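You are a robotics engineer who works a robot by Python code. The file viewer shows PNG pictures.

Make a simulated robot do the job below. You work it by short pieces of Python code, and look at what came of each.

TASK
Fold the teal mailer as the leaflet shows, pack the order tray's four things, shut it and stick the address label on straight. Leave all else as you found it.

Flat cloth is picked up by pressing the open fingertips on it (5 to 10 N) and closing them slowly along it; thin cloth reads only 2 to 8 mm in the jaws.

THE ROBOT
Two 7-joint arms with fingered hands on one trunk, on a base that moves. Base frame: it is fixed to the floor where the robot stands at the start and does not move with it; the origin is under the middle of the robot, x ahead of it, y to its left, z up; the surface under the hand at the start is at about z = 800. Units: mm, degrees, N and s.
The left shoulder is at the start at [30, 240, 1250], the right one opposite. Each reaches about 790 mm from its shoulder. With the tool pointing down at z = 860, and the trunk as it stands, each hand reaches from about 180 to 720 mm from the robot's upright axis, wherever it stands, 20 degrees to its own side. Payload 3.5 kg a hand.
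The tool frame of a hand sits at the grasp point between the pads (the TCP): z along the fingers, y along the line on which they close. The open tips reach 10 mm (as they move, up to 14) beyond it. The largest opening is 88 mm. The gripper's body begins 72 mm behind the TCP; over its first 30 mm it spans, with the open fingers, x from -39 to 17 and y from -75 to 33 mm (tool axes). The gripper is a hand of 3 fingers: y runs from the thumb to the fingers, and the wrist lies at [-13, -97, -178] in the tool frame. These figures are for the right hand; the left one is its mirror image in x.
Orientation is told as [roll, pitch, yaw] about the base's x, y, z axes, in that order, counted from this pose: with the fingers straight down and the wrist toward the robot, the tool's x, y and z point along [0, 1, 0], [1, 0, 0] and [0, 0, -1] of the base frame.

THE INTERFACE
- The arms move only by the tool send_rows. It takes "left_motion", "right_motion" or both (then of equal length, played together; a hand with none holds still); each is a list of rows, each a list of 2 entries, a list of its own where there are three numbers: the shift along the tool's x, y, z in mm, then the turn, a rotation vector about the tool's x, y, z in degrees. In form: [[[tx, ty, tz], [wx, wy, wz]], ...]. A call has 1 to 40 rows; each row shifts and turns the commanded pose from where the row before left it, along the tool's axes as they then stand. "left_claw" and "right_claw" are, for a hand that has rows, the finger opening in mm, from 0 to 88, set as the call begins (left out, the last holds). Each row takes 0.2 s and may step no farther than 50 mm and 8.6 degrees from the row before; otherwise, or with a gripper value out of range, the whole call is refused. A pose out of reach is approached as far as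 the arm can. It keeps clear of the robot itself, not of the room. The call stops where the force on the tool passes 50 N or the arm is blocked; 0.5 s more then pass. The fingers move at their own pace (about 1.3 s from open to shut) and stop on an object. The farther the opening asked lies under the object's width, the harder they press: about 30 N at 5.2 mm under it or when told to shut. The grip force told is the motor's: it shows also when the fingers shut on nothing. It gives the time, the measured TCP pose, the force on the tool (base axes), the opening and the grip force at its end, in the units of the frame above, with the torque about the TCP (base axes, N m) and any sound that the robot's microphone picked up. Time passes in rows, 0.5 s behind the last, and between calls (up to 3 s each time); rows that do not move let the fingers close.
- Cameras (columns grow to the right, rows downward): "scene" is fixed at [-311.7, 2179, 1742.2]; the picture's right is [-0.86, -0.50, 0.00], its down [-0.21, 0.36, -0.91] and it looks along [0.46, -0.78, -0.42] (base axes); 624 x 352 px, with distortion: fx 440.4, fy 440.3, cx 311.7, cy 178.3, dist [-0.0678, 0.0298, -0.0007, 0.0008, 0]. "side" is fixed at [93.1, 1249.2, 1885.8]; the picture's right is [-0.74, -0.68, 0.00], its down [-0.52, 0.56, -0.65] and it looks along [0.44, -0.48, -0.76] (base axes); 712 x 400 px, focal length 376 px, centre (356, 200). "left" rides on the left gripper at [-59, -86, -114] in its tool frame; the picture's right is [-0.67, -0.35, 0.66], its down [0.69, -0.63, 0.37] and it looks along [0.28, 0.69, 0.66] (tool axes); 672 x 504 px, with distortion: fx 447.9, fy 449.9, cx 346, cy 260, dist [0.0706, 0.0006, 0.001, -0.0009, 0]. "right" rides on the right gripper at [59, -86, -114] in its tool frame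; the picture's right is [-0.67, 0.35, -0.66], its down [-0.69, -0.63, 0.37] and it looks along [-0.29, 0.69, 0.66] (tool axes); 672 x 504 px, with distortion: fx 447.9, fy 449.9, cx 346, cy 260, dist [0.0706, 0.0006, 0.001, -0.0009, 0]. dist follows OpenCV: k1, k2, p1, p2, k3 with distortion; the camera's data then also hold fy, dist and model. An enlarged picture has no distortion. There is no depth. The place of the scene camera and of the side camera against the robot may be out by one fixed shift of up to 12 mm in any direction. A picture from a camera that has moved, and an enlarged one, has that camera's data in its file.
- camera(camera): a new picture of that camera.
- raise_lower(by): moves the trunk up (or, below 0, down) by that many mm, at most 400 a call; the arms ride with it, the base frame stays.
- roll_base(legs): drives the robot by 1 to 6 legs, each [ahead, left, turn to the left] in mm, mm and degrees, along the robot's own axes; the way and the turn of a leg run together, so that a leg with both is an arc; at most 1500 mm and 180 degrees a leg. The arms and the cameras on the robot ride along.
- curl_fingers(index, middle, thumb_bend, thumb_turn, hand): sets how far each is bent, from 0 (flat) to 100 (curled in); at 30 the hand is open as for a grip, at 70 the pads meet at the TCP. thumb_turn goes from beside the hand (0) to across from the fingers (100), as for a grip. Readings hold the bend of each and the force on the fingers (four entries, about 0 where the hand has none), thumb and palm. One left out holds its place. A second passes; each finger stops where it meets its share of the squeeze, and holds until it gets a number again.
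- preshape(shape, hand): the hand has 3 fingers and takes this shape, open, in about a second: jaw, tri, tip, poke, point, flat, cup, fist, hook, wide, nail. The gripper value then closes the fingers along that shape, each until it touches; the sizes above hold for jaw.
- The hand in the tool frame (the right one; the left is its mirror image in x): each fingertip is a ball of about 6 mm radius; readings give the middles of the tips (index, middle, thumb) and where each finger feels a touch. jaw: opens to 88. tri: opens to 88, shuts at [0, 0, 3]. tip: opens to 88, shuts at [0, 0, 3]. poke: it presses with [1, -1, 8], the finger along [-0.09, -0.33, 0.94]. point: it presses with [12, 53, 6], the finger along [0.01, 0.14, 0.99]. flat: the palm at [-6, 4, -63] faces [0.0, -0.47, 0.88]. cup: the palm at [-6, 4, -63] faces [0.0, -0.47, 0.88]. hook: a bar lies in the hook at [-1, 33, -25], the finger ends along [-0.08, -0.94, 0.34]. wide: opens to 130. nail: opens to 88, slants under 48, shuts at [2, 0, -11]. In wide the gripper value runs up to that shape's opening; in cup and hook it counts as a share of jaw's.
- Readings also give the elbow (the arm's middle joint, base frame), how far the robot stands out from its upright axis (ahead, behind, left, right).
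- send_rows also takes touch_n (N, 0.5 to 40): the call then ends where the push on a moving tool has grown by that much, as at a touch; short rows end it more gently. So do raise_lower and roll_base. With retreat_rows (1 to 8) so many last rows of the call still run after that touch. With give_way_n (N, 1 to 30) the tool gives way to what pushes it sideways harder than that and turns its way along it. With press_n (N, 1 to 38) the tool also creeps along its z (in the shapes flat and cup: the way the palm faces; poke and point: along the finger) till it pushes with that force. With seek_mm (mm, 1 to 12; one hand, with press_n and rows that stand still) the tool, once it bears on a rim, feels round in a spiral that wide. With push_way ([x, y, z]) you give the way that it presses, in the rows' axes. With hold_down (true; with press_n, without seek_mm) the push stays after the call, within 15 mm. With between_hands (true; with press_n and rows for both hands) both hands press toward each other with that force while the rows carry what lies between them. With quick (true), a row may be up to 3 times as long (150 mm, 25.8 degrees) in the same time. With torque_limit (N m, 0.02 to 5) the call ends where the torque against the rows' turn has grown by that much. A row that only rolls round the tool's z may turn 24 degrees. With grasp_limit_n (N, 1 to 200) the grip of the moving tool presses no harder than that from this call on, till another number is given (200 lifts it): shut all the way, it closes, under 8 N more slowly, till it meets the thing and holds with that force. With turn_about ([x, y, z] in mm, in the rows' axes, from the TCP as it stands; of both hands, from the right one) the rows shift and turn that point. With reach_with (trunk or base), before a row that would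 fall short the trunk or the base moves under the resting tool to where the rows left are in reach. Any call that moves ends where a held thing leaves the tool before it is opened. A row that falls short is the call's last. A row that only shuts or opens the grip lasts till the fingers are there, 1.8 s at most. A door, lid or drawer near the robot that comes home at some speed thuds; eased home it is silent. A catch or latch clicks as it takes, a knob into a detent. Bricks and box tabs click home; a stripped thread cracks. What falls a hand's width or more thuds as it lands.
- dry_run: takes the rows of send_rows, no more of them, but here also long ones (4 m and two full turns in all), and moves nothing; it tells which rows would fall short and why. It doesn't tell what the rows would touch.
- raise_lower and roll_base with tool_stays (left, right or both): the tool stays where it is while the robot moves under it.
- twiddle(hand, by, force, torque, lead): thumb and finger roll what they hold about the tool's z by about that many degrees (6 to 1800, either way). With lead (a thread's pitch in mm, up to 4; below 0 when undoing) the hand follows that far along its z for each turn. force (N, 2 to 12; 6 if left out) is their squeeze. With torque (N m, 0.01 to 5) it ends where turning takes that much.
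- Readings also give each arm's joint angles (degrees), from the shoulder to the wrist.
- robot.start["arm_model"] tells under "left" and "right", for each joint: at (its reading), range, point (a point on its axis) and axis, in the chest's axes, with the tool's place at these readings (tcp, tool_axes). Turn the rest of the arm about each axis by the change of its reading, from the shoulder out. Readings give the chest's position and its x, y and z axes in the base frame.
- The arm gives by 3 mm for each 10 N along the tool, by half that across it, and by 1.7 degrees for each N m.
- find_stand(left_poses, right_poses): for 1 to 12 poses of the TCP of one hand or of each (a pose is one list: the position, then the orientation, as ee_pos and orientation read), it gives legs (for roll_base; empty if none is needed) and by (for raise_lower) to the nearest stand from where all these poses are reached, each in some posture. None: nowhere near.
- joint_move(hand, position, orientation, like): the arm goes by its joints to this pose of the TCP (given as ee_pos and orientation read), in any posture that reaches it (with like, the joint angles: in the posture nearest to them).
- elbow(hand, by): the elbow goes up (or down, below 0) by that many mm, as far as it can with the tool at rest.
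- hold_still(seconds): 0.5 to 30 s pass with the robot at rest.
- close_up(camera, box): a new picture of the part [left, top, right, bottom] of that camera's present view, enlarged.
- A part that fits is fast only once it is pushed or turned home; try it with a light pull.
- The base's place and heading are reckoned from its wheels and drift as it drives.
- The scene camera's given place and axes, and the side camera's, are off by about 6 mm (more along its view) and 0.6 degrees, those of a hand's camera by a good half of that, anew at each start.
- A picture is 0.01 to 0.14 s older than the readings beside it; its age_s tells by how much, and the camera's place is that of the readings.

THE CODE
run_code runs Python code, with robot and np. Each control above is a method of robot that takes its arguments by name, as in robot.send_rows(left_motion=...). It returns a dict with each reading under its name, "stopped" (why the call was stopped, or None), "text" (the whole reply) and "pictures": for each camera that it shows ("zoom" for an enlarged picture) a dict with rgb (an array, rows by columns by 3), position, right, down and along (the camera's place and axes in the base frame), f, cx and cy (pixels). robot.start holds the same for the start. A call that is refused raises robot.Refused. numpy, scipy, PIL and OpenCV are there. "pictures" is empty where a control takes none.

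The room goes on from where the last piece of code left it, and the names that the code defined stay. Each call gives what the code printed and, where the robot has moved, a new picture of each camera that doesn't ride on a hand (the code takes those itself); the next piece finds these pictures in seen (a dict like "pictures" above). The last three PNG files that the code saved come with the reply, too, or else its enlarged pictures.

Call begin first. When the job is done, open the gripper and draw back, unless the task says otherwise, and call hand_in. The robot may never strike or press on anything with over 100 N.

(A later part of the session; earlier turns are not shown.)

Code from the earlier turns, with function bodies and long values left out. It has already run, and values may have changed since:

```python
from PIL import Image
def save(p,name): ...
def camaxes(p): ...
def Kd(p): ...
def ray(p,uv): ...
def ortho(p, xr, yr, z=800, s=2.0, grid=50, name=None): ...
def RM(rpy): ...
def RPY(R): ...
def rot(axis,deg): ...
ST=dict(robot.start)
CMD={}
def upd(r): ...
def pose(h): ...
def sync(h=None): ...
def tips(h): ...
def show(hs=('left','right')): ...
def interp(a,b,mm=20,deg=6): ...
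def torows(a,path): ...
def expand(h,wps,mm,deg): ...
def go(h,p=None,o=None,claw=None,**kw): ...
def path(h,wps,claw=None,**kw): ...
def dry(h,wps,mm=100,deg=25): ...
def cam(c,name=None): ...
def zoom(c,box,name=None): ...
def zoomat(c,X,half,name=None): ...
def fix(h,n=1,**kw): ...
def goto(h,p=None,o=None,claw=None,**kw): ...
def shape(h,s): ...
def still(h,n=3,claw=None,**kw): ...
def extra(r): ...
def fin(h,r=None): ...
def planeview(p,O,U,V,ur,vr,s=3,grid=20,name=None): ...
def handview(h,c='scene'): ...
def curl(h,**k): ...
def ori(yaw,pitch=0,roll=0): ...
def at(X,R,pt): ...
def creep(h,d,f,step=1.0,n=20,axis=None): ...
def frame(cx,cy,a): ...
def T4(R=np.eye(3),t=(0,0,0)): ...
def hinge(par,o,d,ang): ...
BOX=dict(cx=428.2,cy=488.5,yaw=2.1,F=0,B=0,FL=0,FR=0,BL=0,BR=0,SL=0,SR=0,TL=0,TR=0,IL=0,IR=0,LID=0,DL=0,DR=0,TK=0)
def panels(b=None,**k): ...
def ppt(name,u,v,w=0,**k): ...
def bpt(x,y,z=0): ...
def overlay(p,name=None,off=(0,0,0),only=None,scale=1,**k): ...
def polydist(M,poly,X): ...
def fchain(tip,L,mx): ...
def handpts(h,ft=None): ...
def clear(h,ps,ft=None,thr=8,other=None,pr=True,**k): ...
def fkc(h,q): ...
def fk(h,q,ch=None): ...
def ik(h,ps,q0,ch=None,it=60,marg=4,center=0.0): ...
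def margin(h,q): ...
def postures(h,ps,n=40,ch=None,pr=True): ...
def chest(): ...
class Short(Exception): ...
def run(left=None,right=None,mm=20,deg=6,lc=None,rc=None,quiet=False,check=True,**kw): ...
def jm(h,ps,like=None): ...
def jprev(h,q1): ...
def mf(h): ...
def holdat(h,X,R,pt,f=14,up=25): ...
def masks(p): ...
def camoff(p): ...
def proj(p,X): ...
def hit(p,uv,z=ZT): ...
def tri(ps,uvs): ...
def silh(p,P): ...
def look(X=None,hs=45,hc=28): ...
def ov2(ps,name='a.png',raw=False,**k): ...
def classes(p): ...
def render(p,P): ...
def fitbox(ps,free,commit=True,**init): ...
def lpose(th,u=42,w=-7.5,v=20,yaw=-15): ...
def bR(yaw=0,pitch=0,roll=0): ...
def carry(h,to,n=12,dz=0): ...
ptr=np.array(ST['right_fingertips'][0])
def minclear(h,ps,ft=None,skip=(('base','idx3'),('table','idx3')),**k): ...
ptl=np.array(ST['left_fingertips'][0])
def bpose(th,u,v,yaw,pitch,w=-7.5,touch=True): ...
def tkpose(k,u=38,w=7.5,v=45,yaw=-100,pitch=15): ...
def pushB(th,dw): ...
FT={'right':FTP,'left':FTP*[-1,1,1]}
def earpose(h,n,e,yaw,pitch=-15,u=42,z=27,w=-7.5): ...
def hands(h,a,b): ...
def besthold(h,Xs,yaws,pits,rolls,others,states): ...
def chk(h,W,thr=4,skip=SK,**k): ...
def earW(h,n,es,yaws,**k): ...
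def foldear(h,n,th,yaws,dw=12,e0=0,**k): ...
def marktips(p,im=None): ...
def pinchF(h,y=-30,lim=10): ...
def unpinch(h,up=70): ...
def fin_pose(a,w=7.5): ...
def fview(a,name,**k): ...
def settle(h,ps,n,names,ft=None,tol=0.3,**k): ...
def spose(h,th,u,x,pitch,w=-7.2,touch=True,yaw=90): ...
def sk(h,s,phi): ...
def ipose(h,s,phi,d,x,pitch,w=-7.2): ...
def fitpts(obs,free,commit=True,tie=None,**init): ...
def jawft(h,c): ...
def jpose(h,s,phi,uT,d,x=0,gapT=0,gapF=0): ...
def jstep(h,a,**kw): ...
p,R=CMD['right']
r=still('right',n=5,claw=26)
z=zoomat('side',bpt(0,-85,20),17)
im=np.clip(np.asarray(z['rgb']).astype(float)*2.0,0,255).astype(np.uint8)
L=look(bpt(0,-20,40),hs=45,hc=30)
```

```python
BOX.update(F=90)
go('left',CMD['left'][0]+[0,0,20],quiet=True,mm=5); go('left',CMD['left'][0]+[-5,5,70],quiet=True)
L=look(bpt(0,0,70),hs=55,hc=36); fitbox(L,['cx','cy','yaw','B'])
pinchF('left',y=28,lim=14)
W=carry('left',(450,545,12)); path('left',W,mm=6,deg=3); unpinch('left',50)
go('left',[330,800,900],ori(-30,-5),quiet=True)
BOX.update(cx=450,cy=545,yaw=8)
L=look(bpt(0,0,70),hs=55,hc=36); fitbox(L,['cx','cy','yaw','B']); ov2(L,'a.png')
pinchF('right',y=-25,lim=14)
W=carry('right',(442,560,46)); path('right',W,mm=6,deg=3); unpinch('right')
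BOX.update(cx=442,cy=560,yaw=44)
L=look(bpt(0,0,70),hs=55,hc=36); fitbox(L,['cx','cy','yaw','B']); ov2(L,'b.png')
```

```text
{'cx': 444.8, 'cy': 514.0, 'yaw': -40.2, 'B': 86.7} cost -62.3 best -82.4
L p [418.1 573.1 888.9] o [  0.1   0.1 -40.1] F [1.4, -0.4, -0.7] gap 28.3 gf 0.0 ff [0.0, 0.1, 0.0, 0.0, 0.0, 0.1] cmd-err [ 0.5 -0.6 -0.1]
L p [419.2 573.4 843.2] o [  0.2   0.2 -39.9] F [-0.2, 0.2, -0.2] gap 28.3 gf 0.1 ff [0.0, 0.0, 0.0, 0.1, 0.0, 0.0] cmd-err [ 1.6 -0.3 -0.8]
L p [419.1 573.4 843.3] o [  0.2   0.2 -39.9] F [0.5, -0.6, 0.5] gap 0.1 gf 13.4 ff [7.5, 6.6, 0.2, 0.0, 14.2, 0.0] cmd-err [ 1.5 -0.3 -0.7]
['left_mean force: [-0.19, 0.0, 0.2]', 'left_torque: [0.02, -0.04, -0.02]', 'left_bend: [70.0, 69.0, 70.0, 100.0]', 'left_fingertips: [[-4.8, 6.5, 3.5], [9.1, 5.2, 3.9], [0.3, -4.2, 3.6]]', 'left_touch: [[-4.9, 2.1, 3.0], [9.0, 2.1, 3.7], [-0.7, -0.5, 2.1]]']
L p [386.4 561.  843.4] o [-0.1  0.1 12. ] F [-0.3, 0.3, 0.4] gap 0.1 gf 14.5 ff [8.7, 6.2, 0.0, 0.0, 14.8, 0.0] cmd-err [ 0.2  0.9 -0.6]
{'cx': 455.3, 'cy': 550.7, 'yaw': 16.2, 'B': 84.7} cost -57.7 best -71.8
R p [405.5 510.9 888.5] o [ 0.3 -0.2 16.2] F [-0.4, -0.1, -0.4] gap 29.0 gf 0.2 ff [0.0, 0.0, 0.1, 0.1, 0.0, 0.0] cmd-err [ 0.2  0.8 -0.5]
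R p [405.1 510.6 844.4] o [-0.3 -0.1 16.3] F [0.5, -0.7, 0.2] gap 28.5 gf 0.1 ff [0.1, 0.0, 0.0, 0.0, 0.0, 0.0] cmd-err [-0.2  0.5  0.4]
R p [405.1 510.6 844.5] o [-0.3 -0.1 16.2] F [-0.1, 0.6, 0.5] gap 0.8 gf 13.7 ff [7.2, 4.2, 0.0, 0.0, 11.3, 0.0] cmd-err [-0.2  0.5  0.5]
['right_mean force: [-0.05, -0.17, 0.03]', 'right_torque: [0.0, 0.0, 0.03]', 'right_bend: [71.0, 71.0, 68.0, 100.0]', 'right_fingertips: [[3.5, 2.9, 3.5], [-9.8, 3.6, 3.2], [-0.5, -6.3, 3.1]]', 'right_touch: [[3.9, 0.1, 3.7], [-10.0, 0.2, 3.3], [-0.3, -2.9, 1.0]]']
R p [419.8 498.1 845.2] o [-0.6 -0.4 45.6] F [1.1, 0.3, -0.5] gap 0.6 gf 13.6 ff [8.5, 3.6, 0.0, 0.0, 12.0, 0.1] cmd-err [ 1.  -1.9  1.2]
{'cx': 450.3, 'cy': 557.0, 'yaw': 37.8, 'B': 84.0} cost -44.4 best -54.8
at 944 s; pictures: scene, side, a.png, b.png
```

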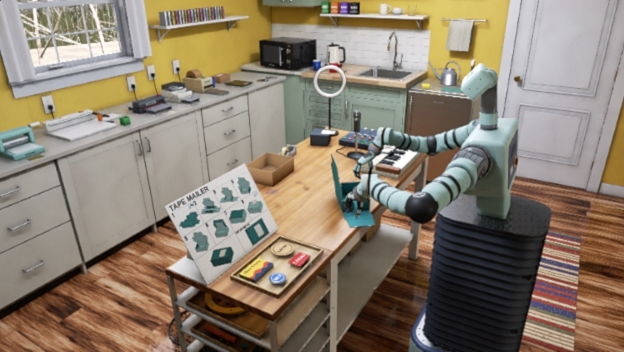

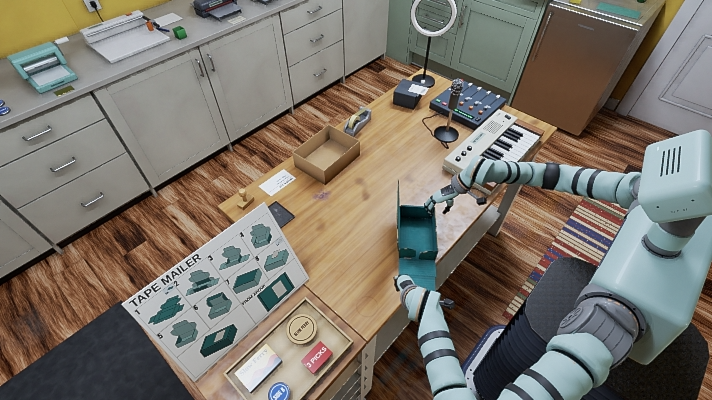

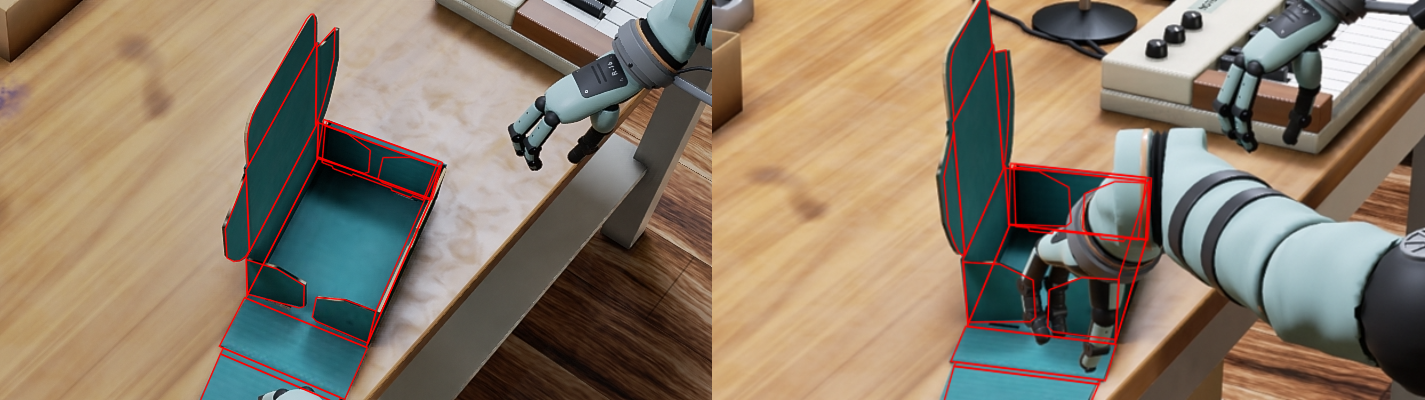

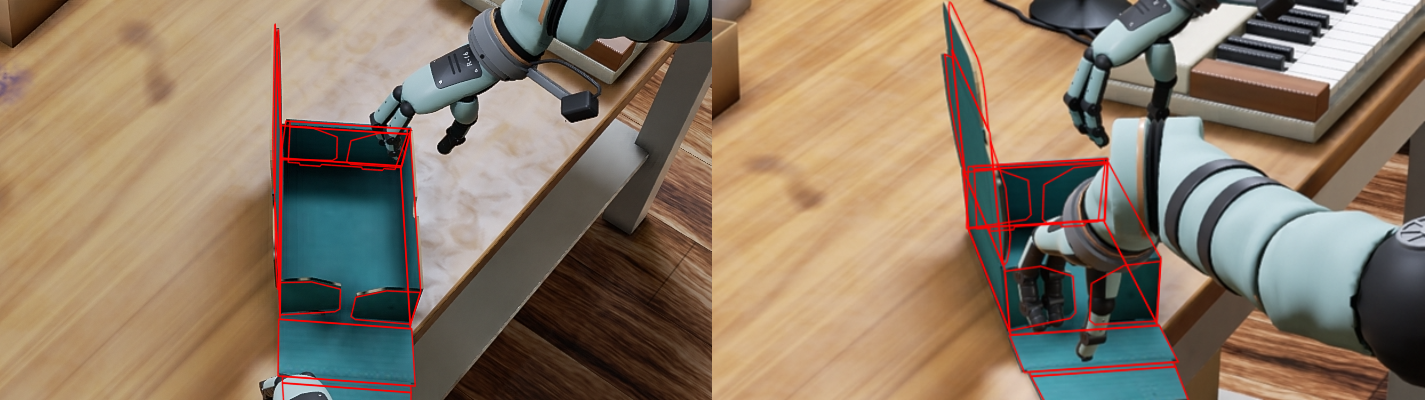

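```python
shape('right','point'); shape('left','point'); upd(robot.hold_still(seconds=1))
Rr=bR(42,20); hold=at(bpt(10,-26,8),Rr,ptr); clear('right',hold,thr=22)
go('right',hold[0]+[0,0,88],Rr,quiet=True)
holdat('right',bpt(10,-26,8),Rr,ptr,f=18)
L=look(bpt(0,0,70),hs=55,hc=36); fitbox(L,['cx','cy','yaw','B'])
PS=[(0,104,-20,-55),(8,102,-18,-55),(16,94,-14,-55),(26,80,-8,-52),(36,62,-2,-48),(46,50,3,-45),(58,47,5,-40),(70,47,5,-35),(82,47,5,-30),(90,47,5,-25)]
WS=[spose('left',*a) for a in PS]
for a,w in zip(PS,WS):
    print(a[0],np.round(w[0]+w[1]@ptl),end=' '); clear('left',w,FT['left'],SL=a[0],other=pose('right'),thr=8)
s1=(WS[0][0]+[0,0,-6],WS[0][1]); s0=at(bpt(-22,245,-25),s1[1],ptl); clear('left',s0,thr=15)
W=[at(bpt(-22,248,35),bR(-90,-35),ptl),s0]; chk('left',W)
dry('left',W+[s1]+WS);
```

```text
[('base', 'idx3', 0.4), ('FR', 'mid2', 19.6), ('BR', 'mid2', 21.4), ('SR', 'mid2', 18.2), ('TR', 'mid2', 11.5), ('IR', 'mid2', 11.5), ('table', 'idx3', 2.4)]
hold right [-0.7  -2.77 16.59] [16.7, 0.0, 0.0, 0.0, 0.0, 0.0] [474.6 542.1 808.4]
{'cx': 451.1, 'cy': 556.7, 'yaw': 38.0, 'B': 84.1} cost -40.7 best -51.2
0 [313. 700. 786.] [('IL', 'idx2', 0.5)]
8 [316. 701. 803.] [('IL', 'idx2', 0.1)]
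16 [325. 696. 817.] [('IL', 'idx2', 0.1)]
26 [340. 685. 830.] [('IL', 'idx2', 0.5)]
36 [358. 672. 833.] [('SL', 'idx3', 2.6), ('TL', 'idx3', 1.8), ('IL', 'idx2', 1.0), ('table', 'mid2', 5.2)]
46 [371. 664. 833.] [('SL', 'idx3', 1.8), ('TL', 'idx3', 2.4), ('IL', 'idx2', 2.8)]
58 [378. 658. 838.] [('SL', 'idx3', 1.8), ('TL', 'idx3', 4.2), ('IL', 'idx2', 5.3)]
70 [383. 652. 844.] [('SL', 'idx3', 1.8), ('TL', 'idx3', 5.1), ('IL', 'idx2', 7.0)]
82 [389. 645. 848.] [('SL', 'idx3', 1.8), ('TL', 'idx3', 5.9)]
90 [393. 640. 849.] [('SL', 'idx3', 1.7), ('TL', 'idx3', 6.3)]
[]
min clearance ('IL', 'idx3', 22.4)
dry: every row is in reach
left fingertips at the last pose, as now bent (base frame): [[393.0, 642.0, 849.0], [362.0, 711.0, 868.0], [369.0, 666.0, 858.0]]
at 958 s; pictures: scene, side, 987_zoom.png, 988_zoom.png
```

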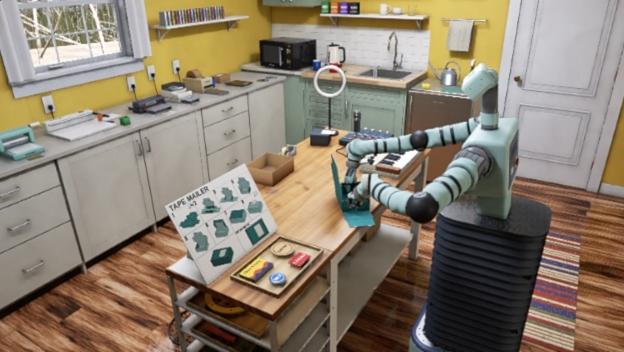

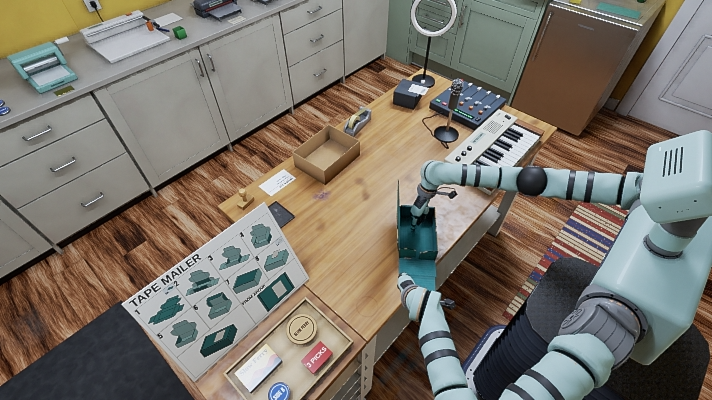

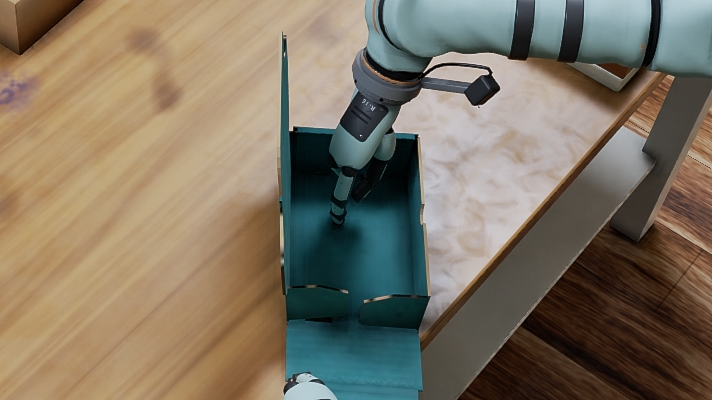

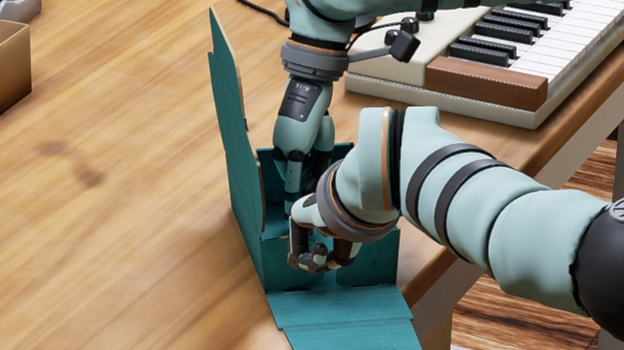

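```python
PS[3]=(26,80,-8,-48); PS[4]=(36,62,-2,-43); PS[5]=(46,50,3,-41)
WS=[spose('left',*a) for a in PS]
path('left',W,quiet=True); fix('left')
path('left',[s1]+WS[:7],mm=5,deg=3); print(mf('left'),mf('right'))
L=look(bpt(0,40,40),hs=40,hc=28); ov2(L,'a.png',SL=58)
path('left',WS[7:],mm=4,deg=3); still('left',quiet=True); print(mf('left'),mf('right'))
if np.linalg.norm(mf('left'))<3.5: go('left',*spose('left',92,47,5,-25),mm=4); still('left',quiet=True); print(mf('left'))
upd(robot.hold_still(seconds=10)); print(mf('left')); cam('right','c.png')
path('left',[spose('left',80,47,5,-28),spose('left',65,47,5,-33),spose('left',52,47,5,-35,w=-15)],mm=5,quiet=True)
L=look(bpt(0,40,40),hs=45,hc=30); fitbox(L,['cx','cy','yaw','SL'],SL=70); ov2(L,'b.png')
```

```text
L p [362.  700.2 803.4] o [  0.5 -40.2 -52.4] F [-1.2, 0.7, -2.4] gap 0.1 gf 0.1 ff [2.1, 0.0, 0.0, 0.0, 0.0, 0.1] cmd-err [-0.6  1.5 -0.7]
[ 0.16  0.08 -0.13] [-0.7  -2.77 16.59]
L p [373.8 686.4 828.5] o [  0.1 -24.9 -51.6] F [-0.9, 1.2, -0.8] gap 0.1 gf 0.0 ff [1.7, 0.0, 0.0, 0.0, 0.0, 0.0] cmd-err [1.1 0.6 1.6]
[-0.96  1.48 -0.49] [-0.22 -4.12 16.61]
L p [373.3 685.5 829.2] o [  0.1 -24.9 -51.7] F [-1.0, 0.4, -1.4] gap 80.6 gf 0.0 ff [1.5, 0.0, 0.0, 0.0, 0.1, 0.0] cmd-err [-0.4  1.   2. ]
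[-1.15  1.01 -0.5 ]
[-0.55  0.91  0.09]
{'cx': 451.6, 'cy': 556.7, 'yaw': 38.2, 'SL': 137.5} cost -48.8 best -56.8
at 986 s; pictures: scene, side, a.png, c.png, b.png
```

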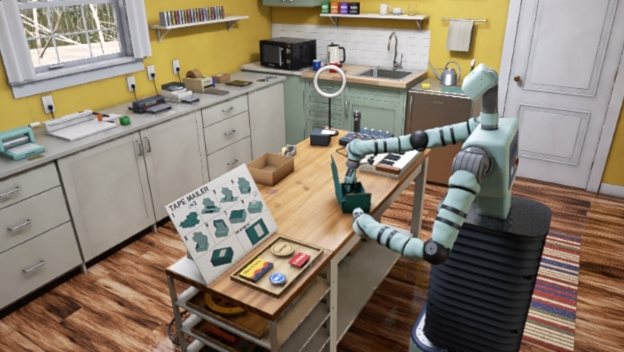

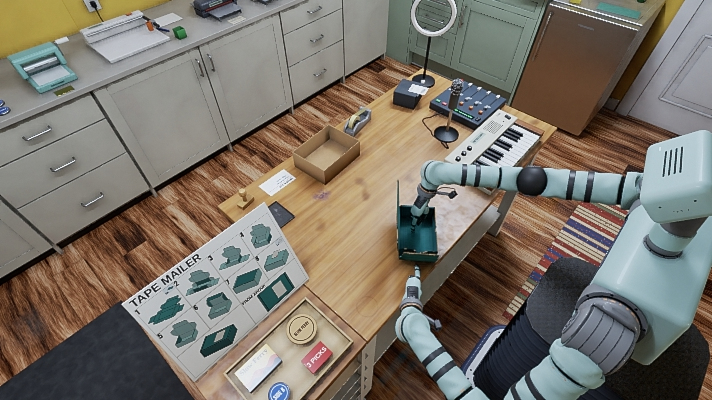

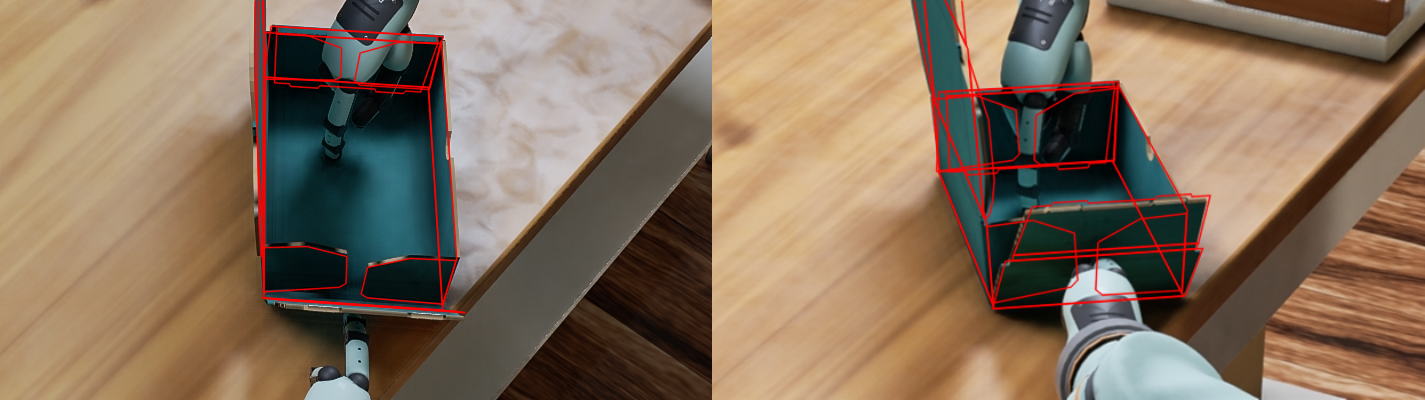

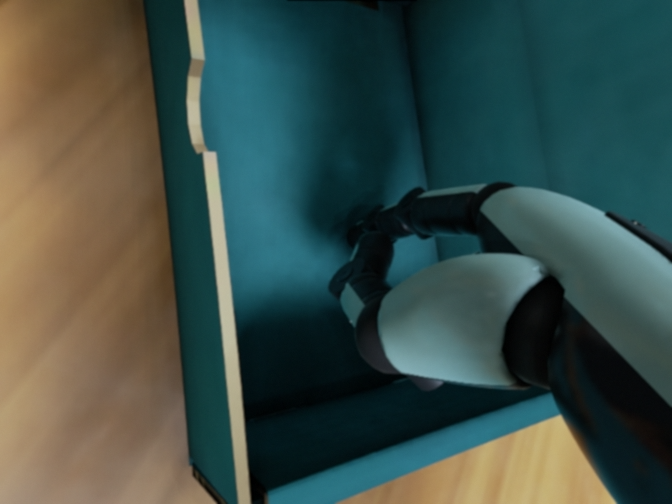

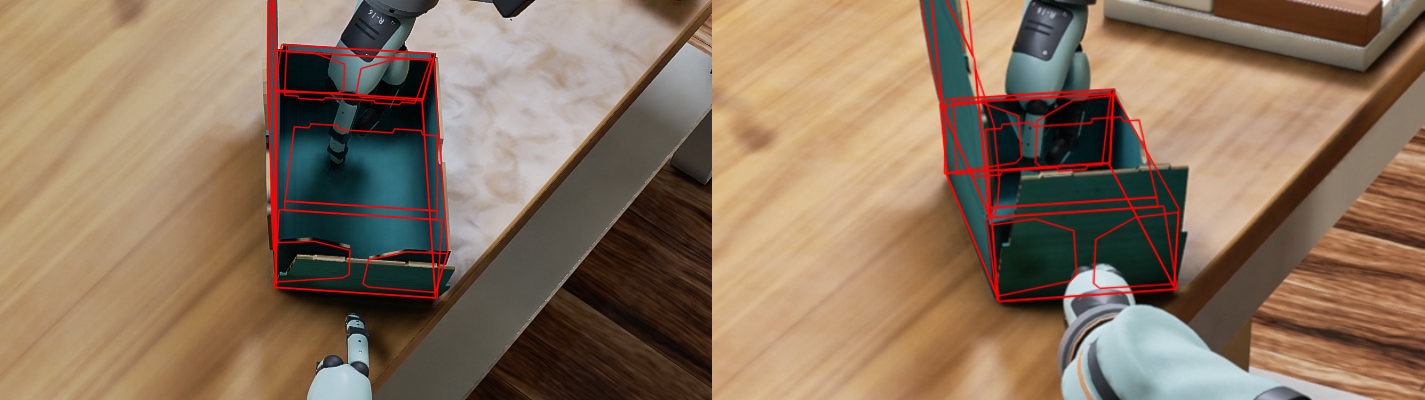

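```python
BOX.update(SL=70,F=88)
fitpts([(L[0],'IL',56,-53,(297,256)),(L[0],'IL',56,53,(453,268)),(L[1],'IL',56,-53,(269.5,153)),(L[1],'IL',56,53,(417,147))],['SL'])
PI=[(BOX['SL'],0,38,5,-42),(80,5,38,5,-38),(90,20,38,5,-33),(91,40,38,5,-25),(91,60,38,5,-17),(91,80,38,5,-8),(91,95,38,5,0),(91,108,38,5,5)]
WI=[ipose('left',*a) for a in PI]
for a,w in zip(PI[4:],WI[4:]):
    print(a[:2],end=' '); clear('left',w,FT['left'],other=pose('right'),thr=8,**sk('left',*a[:2]))
s0=ipose('left',BOX['SL'],0,38,5,-42,w=-22)
W=[(CMD['left'][0]+rot([0,0,1],BOX['yaw'])@[0,25,10],CMD['left'][1]),s0]
if chk('left',W):
    path('left',W,quiet=True); fix('left')
    path('left',WI[:6],mm=5,deg=3); still('left',quiet=True); print(mf('left'),mf('right'))
    L=look(bpt(0,40,40),hs=36,hc=26); ov2(L,'b.png',only=['SL','TL','IL','F'],**sk('left',91,80)); cam('left','c.png')
```

```text
{'SL': 68.6} [ 2.  -0.1  3.  -1.9  7.2  1.6  3.8 -1.5]
(91, 60) [('IL', 'idx3', 0.7)]
(91, 80) [('IL', 'idx3', 0.4)]
(91, 95) [('IL', 'idx3', 0.2)]
(91, 108) [('IL', 'idx3', 0.0)]
min clearance ('IL', 'idx3', 16.8)
L p [401.8 650.1 870.2] o [ -0.3  -8.3 -51.9] F [-0.6, 1.0, 1.3] gap 0.0 gf 0.1 ff [1.7, 0.0, 0.0, 0.0, 0.0, 0.0] cmd-err [ 1.4 -0.2 -1.6]
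[-0.45 -0.2   2.16] [-0.44 -2.8  16.65]
at 995 s; pictures: scene, side, b.png, c.png
```

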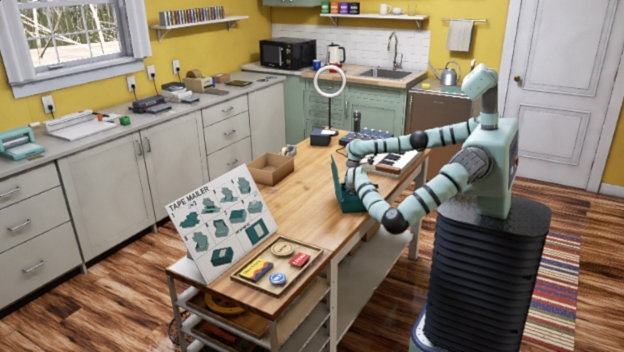

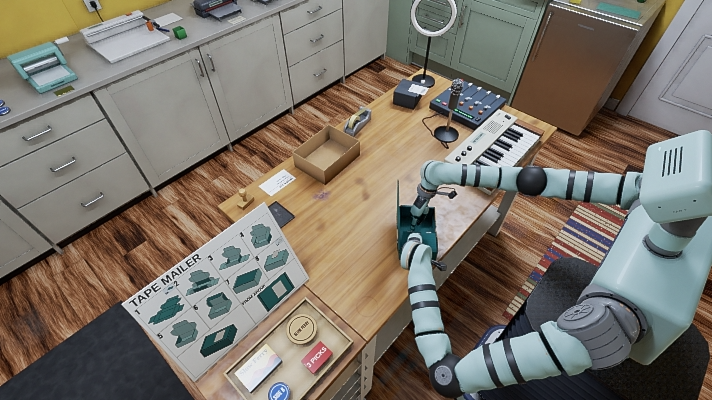

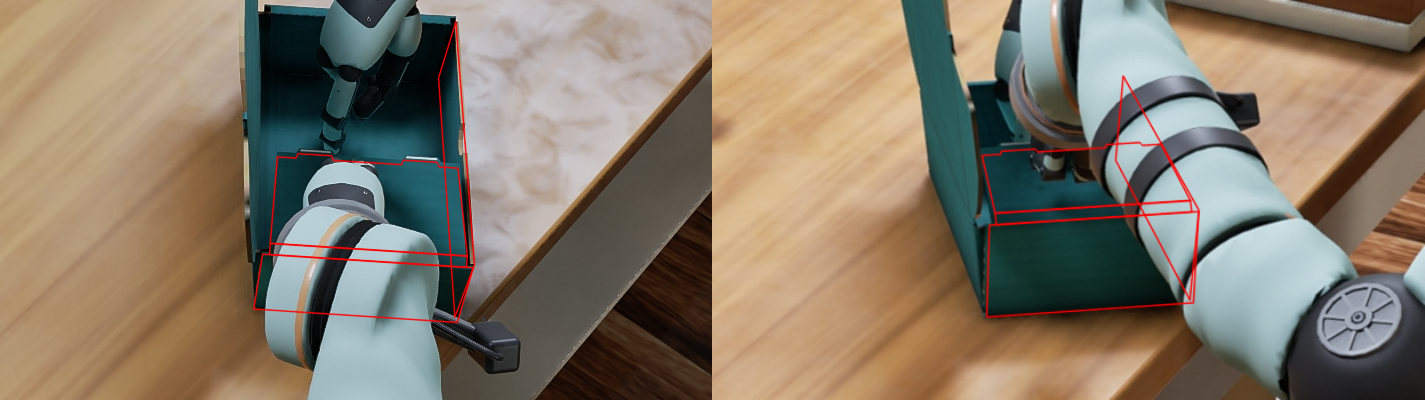

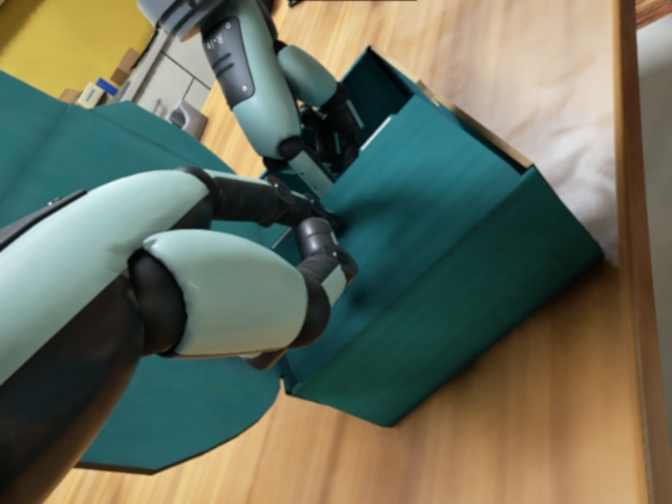

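```python
path('left',WI[6:],mm=4,deg=3); still('left',quiet=True); print(mf('left'),mf('right'))
upd(robot.hold_still(seconds=12)); print(mf('left'))
path('left',[ipose('left',88,90,38,5,0),ipose('left',82,65,38,5,-12),ipose('left',72,40,38,5,-25),ipose('left',68,25,38,5,-30,w=-25)],mm=6,quiet=True)
go('left',CMD['left'][0]+rot([0,0,1],BOX['yaw'])@[0,50,0],quiet=True)
shape('left','jaw'); still('left',n=4,claw=58,quiet=True)
BOX.update(SL=69,TL=38,IL=38)
L=look(bpt(0,50,50),hs=36,hc=26); ov2(L,'b.png',only=['SL','TL','IL','F']); overlay(cam('left'),'c.png',only=['SL','TL','IL','F']);
```

```text
L p [404.2 647.4 863.9] o [ -0.1   4.8 -51.6] F [1.0, -0.4, 2.5] gap 80.6 gf 0.1 ff [1.9, 0.0, 0.0, 0.0, 0.0, 0.0] cmd-err [ 2.1 -0.8 -0.1]
[ 0.11 -0.44  2.13] [-0.52 -3.72 16.24]
[-0.04 -0.26  1.31]
at 1017 s; pictures: scene, side, b.png, c.png
```

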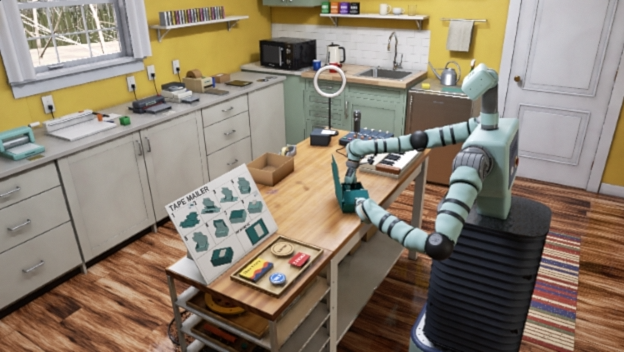

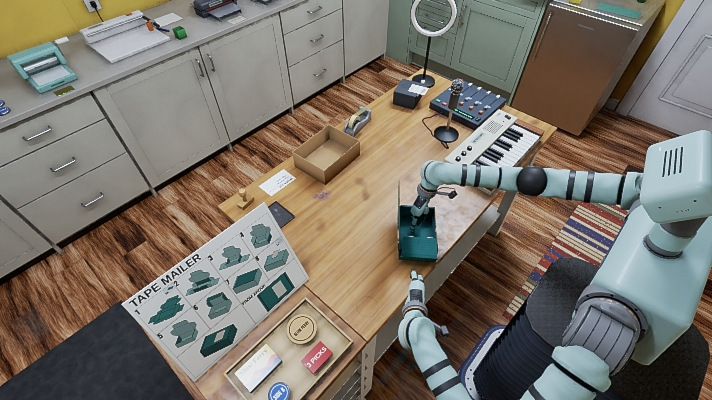

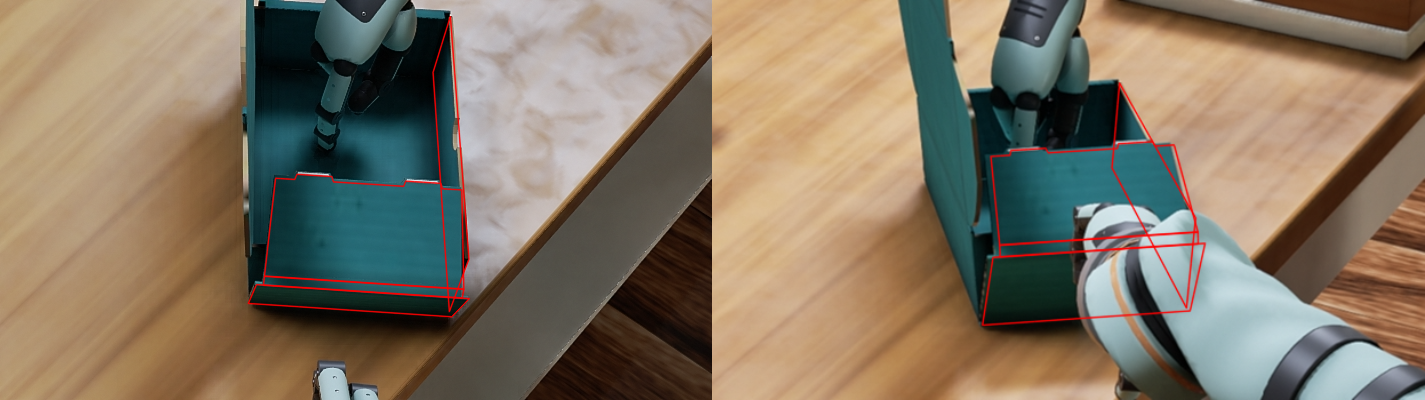

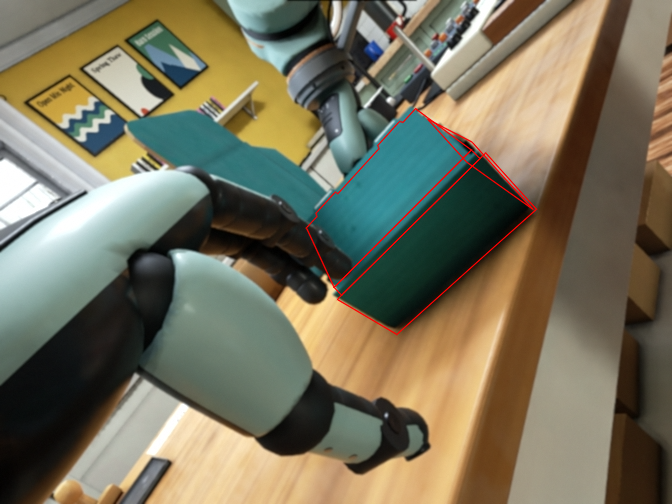

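```python
JS0=(69,76,44,38,0,7,9)
ps,c,pit,k=jpose('left',*JS0); s0=(ps[0]-ps[1][:,2]*45,ps[1]); chk('left',[s0,ps]); print(c,pit)
goto('left',*s0); go('left',*ps,mm=6)
jstep.c=58
for a in [(80,78,43,38),(90,84,42,38),(90,100,38,38),(90,115,34,38),(90,130,30,38),(90,142,27,38),(90,154,24,39)]: k=jstep('left',a)
fin('left'); show('left')
L=look(bpt(0,50,40),hs=30,hc=22); ov2(L,'a.png',raw=True); cam('left','b.png'); cam('right','c.png');
```

```text
min clearance ('SL', 'th3', 7.9)
55.77780069989842 -62.034953568026395
L p [359.3 673.4 890.7] o [ -0.2 -62.1 -51.5] F [0.3, 0.5, 0.4] gap 58.7 gf 0.0 ff [0.0, 0.0, 0.0, 0.1, 0.1, 0.0] cmd-err [0.7 0.1 0.3]
L p [383.4 642.1 869.8] o [ -0.1 -61.7 -51.8] F [0.3, -0.2, 0.2] gap 58.7 gf 0.2 ff [0.0, 0.0, 0.0, 0.0, 0.1, 0.0] cmd-err [0.3 0.  0.5]
(80, 78) open 46.8 46.4 [-0.61 -0.15 -0.25] [0.0, 0.1, 0.0, 0.0, 0.4, 0.0] hold [-0.05 -2.38 15.39]
(90, 84) open 46.8 46.4 [-0.44  0.29  0.59] [0.1, 0.3, 0.1, 0.0, 0.2, 0.1] hold [ 0.38 -1.74 16.36]
(90, 100) open 46.8 47.2 [0.05 0.35 0.87] [0.3, 0.6, 0.0, 0.0, 0.0, 0.1] hold [ 0.18 -1.03 15.74]
(90, 115) open 41.3 35.7 [-0.39  0.96  2.38] [1.0, 1.1, 0.0, 0.0, 2.1, 0.0] hold [ 0.   -1.74 16.14]
(90, 130) open 36.3 36.6 [ 0.35 -0.7   2.5 ] [1.7, 0.7, 0.1, 0.0, 0.0, 0.0] hold [ 0.04 -2.02 15.47]
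(90, 142) open 31.0 29.6 [-0.68  0.02  2.12] [2.1, 1.0, 0.1, 0.1, 4.5, 0.1] hold [-0.25 -1.31 15.29]
(90, 154) open 25.1 22.5 [-2.92  2.6   3.8 ] [1.4, 0.3, 0.1, 0.0, 1.9, 0.1] hold [ 0.73 -1.46 14.96]
['left_mean force: [-2.92, 2.6, 3.8]', 'left_torque: [0.0, 0.03, 0.0]', 'left_bend: [61.0, 59.0, 61.0, 100.0]', 'left_fingertips: [[-5.1, 16.8, 3.3], [8.8, 17.4, 3.4], [0.2, -16.2, 2.3]]', 'left_touch: [[-4.2, 12.7, 4.2], -, [0.1, -11.4, 3.2]]']
L p [398.8 621.8 831. ] o [  0.3  -5.9 -51.8] F [-0.8, 0.3, 2.3] gap 22.5 gf 2.0 ff [1.4, 0.3, 0.1, 0.0, 1.9, 0.1] cmd-err [-0.8  0.6  0.2]
at 1032 s; pictures: scene, side, a.png, b.png, c.png
```

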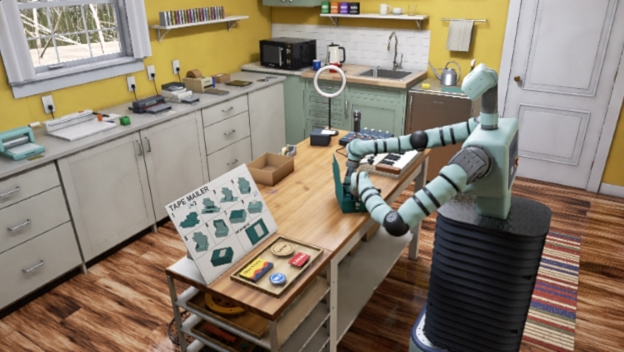

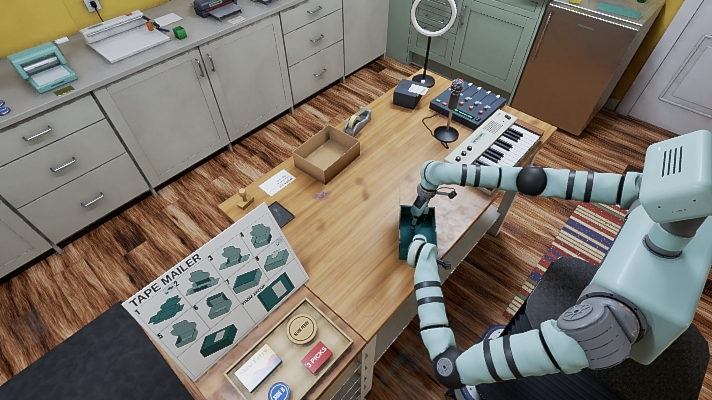

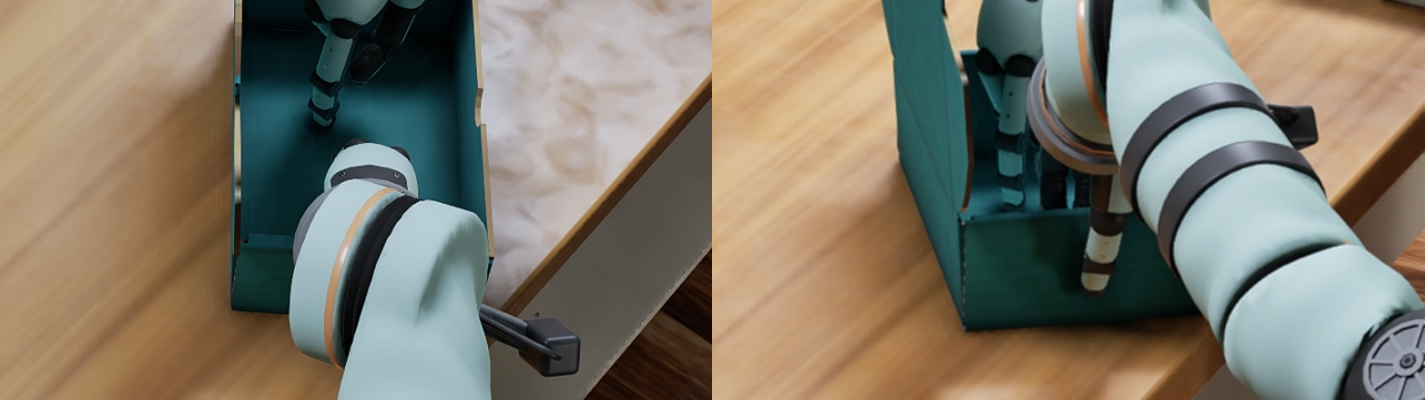

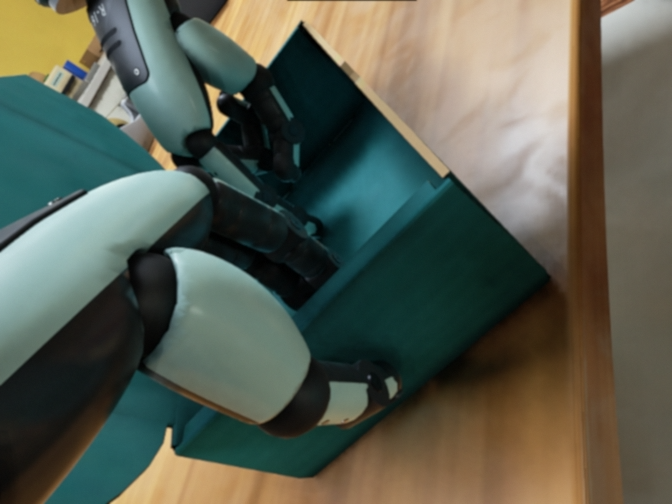

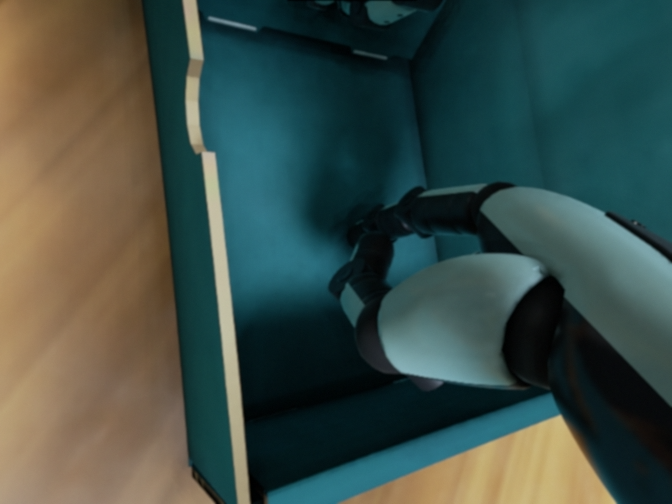

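```python
p0,R0_=CMD['left']; ey=rot([0,0,1],BOX['yaw'])@[0,1,0]
for c,pit,dy,dz in[(19,-9,1.8,0),(14,-13,4,0.5),(9,-17,6,1.5),(0,-17,6.5,2.5)]:
    path('left',[(p0+ey*dy+[0,0,dz],bR(-90,pit))]*4,claw=c,mm=2,deg=2,grasp_limit_n=22); print(mf('left'),mf('right'))
cam('right','c.png'); cam('left','b.png');
```

```text
L p [398.2 622.5 830.8] o [  0.1  -8.8 -51.7] F [-1.2, 1.6, 2.2] gap 19.7 gf 7.4 ff [1.5, 0.3, 0.0, 0.0, 3.2, 0.0] cmd-err [-0.3 -0.1  0. ]
[-1.51  1.8   1.02] [ 0.16 -2.81 15.45]
L p [396.9 624.2 831.7] o [  0.3 -12.6 -51.8] F [-2.2, 0.7, 0.1] gap 17.3 gf 17.4 ff [9.7, 5.2, 0.1, 0.0, 16.0, 0.1] cmd-err [-0.2 -0.1  0.4]
[-0.67  0.57  0.11] [-0.22 -1.92 16.14]
L p [396.4 625.  831.7] o [  0.2 -16.6 -51.7] F [3.8, -2.4, 0.8] gap 16.5 gf 22.2 ff [12.7, 6.9, 0.0, 0.1, 17.2, 0.1] cmd-err [ 0.5 -0.9 -0.6]
[ 3.19 -1.76 -0.22] [-1.   -1.32 16.41]
L p [396.3 625.2 831.8] o [  0.2 -16.6 -51.7] F [4.4, -2.0, -0.2] gap 16.5 gf 21.9 ff [12.6, 7.0, 0.0, 0.0, 16.5, 0.0] cmd-err [ 0.7 -1.1 -1.5]
[ 4.42 -2.35  0.15] [-1.67 -2.   16.81]
at 1037 s; pictures: scene, side, c.png, b.png
```

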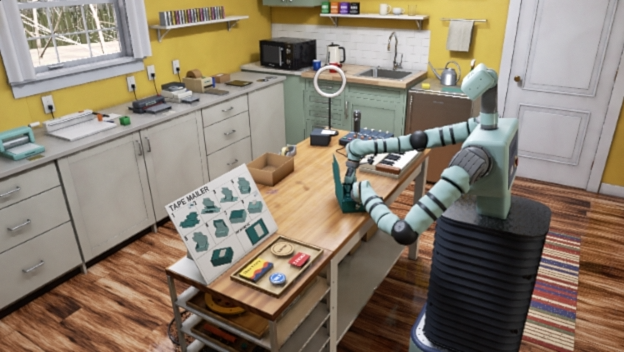

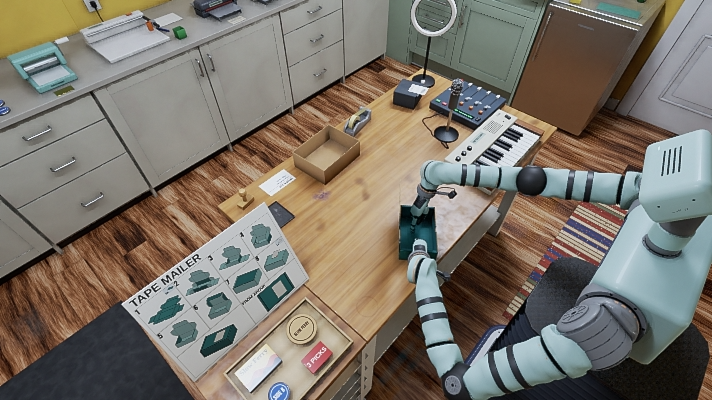

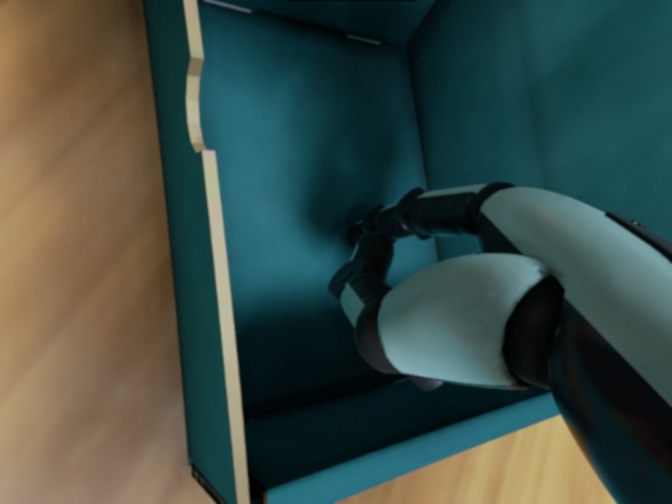

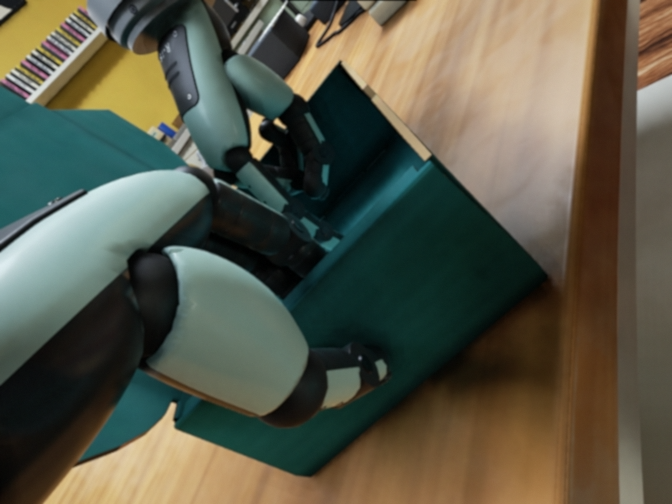

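```python
for pit,dz in[(-21,4),(-25,5.5),(-29,7),(-32,8)]:
    path('left',[(p0+ey*6.5+[0,0,dz],bR(-90,pit))]*4,claw=0,mm=2,deg=2,grasp_limit_n=23); print(mf('left'),mf('right'))
    if ST['left_finger_gap']<11.5 or mf('left')[2]<-4.5: break
cam('right','c.png'); cam('left','b.png');
```

```text
L p [396.9 627.3 832.1] o [  0.  -20.3 -51.6] F [1.4, -1.0, 0.3] gap 15.2 gf 22.8 ff [10.9, 5.7, 0.0, 0.1, 15.2, 0.1] cmd-err [ 1.3  1.  -2.7]
[ 2.27 -1.83 -0.81] [-1.57 -1.31 16.67]
L p [394.7 625.5 834.7] o [  0.  -24.6 -51.5] F [0.0, 2.5, -1.1] gap 11.0 gf 23.2 ff [11.9, 6.2, 0.0, 0.0, 19.5, 0.0] cmd-err [-0.9 -0.8 -1.6]
[-0.69  1.57 -1.19] [-1.01 -1.58 17.3 ]
at 1039 s; pictures: scene, side, c.png, b.png
```

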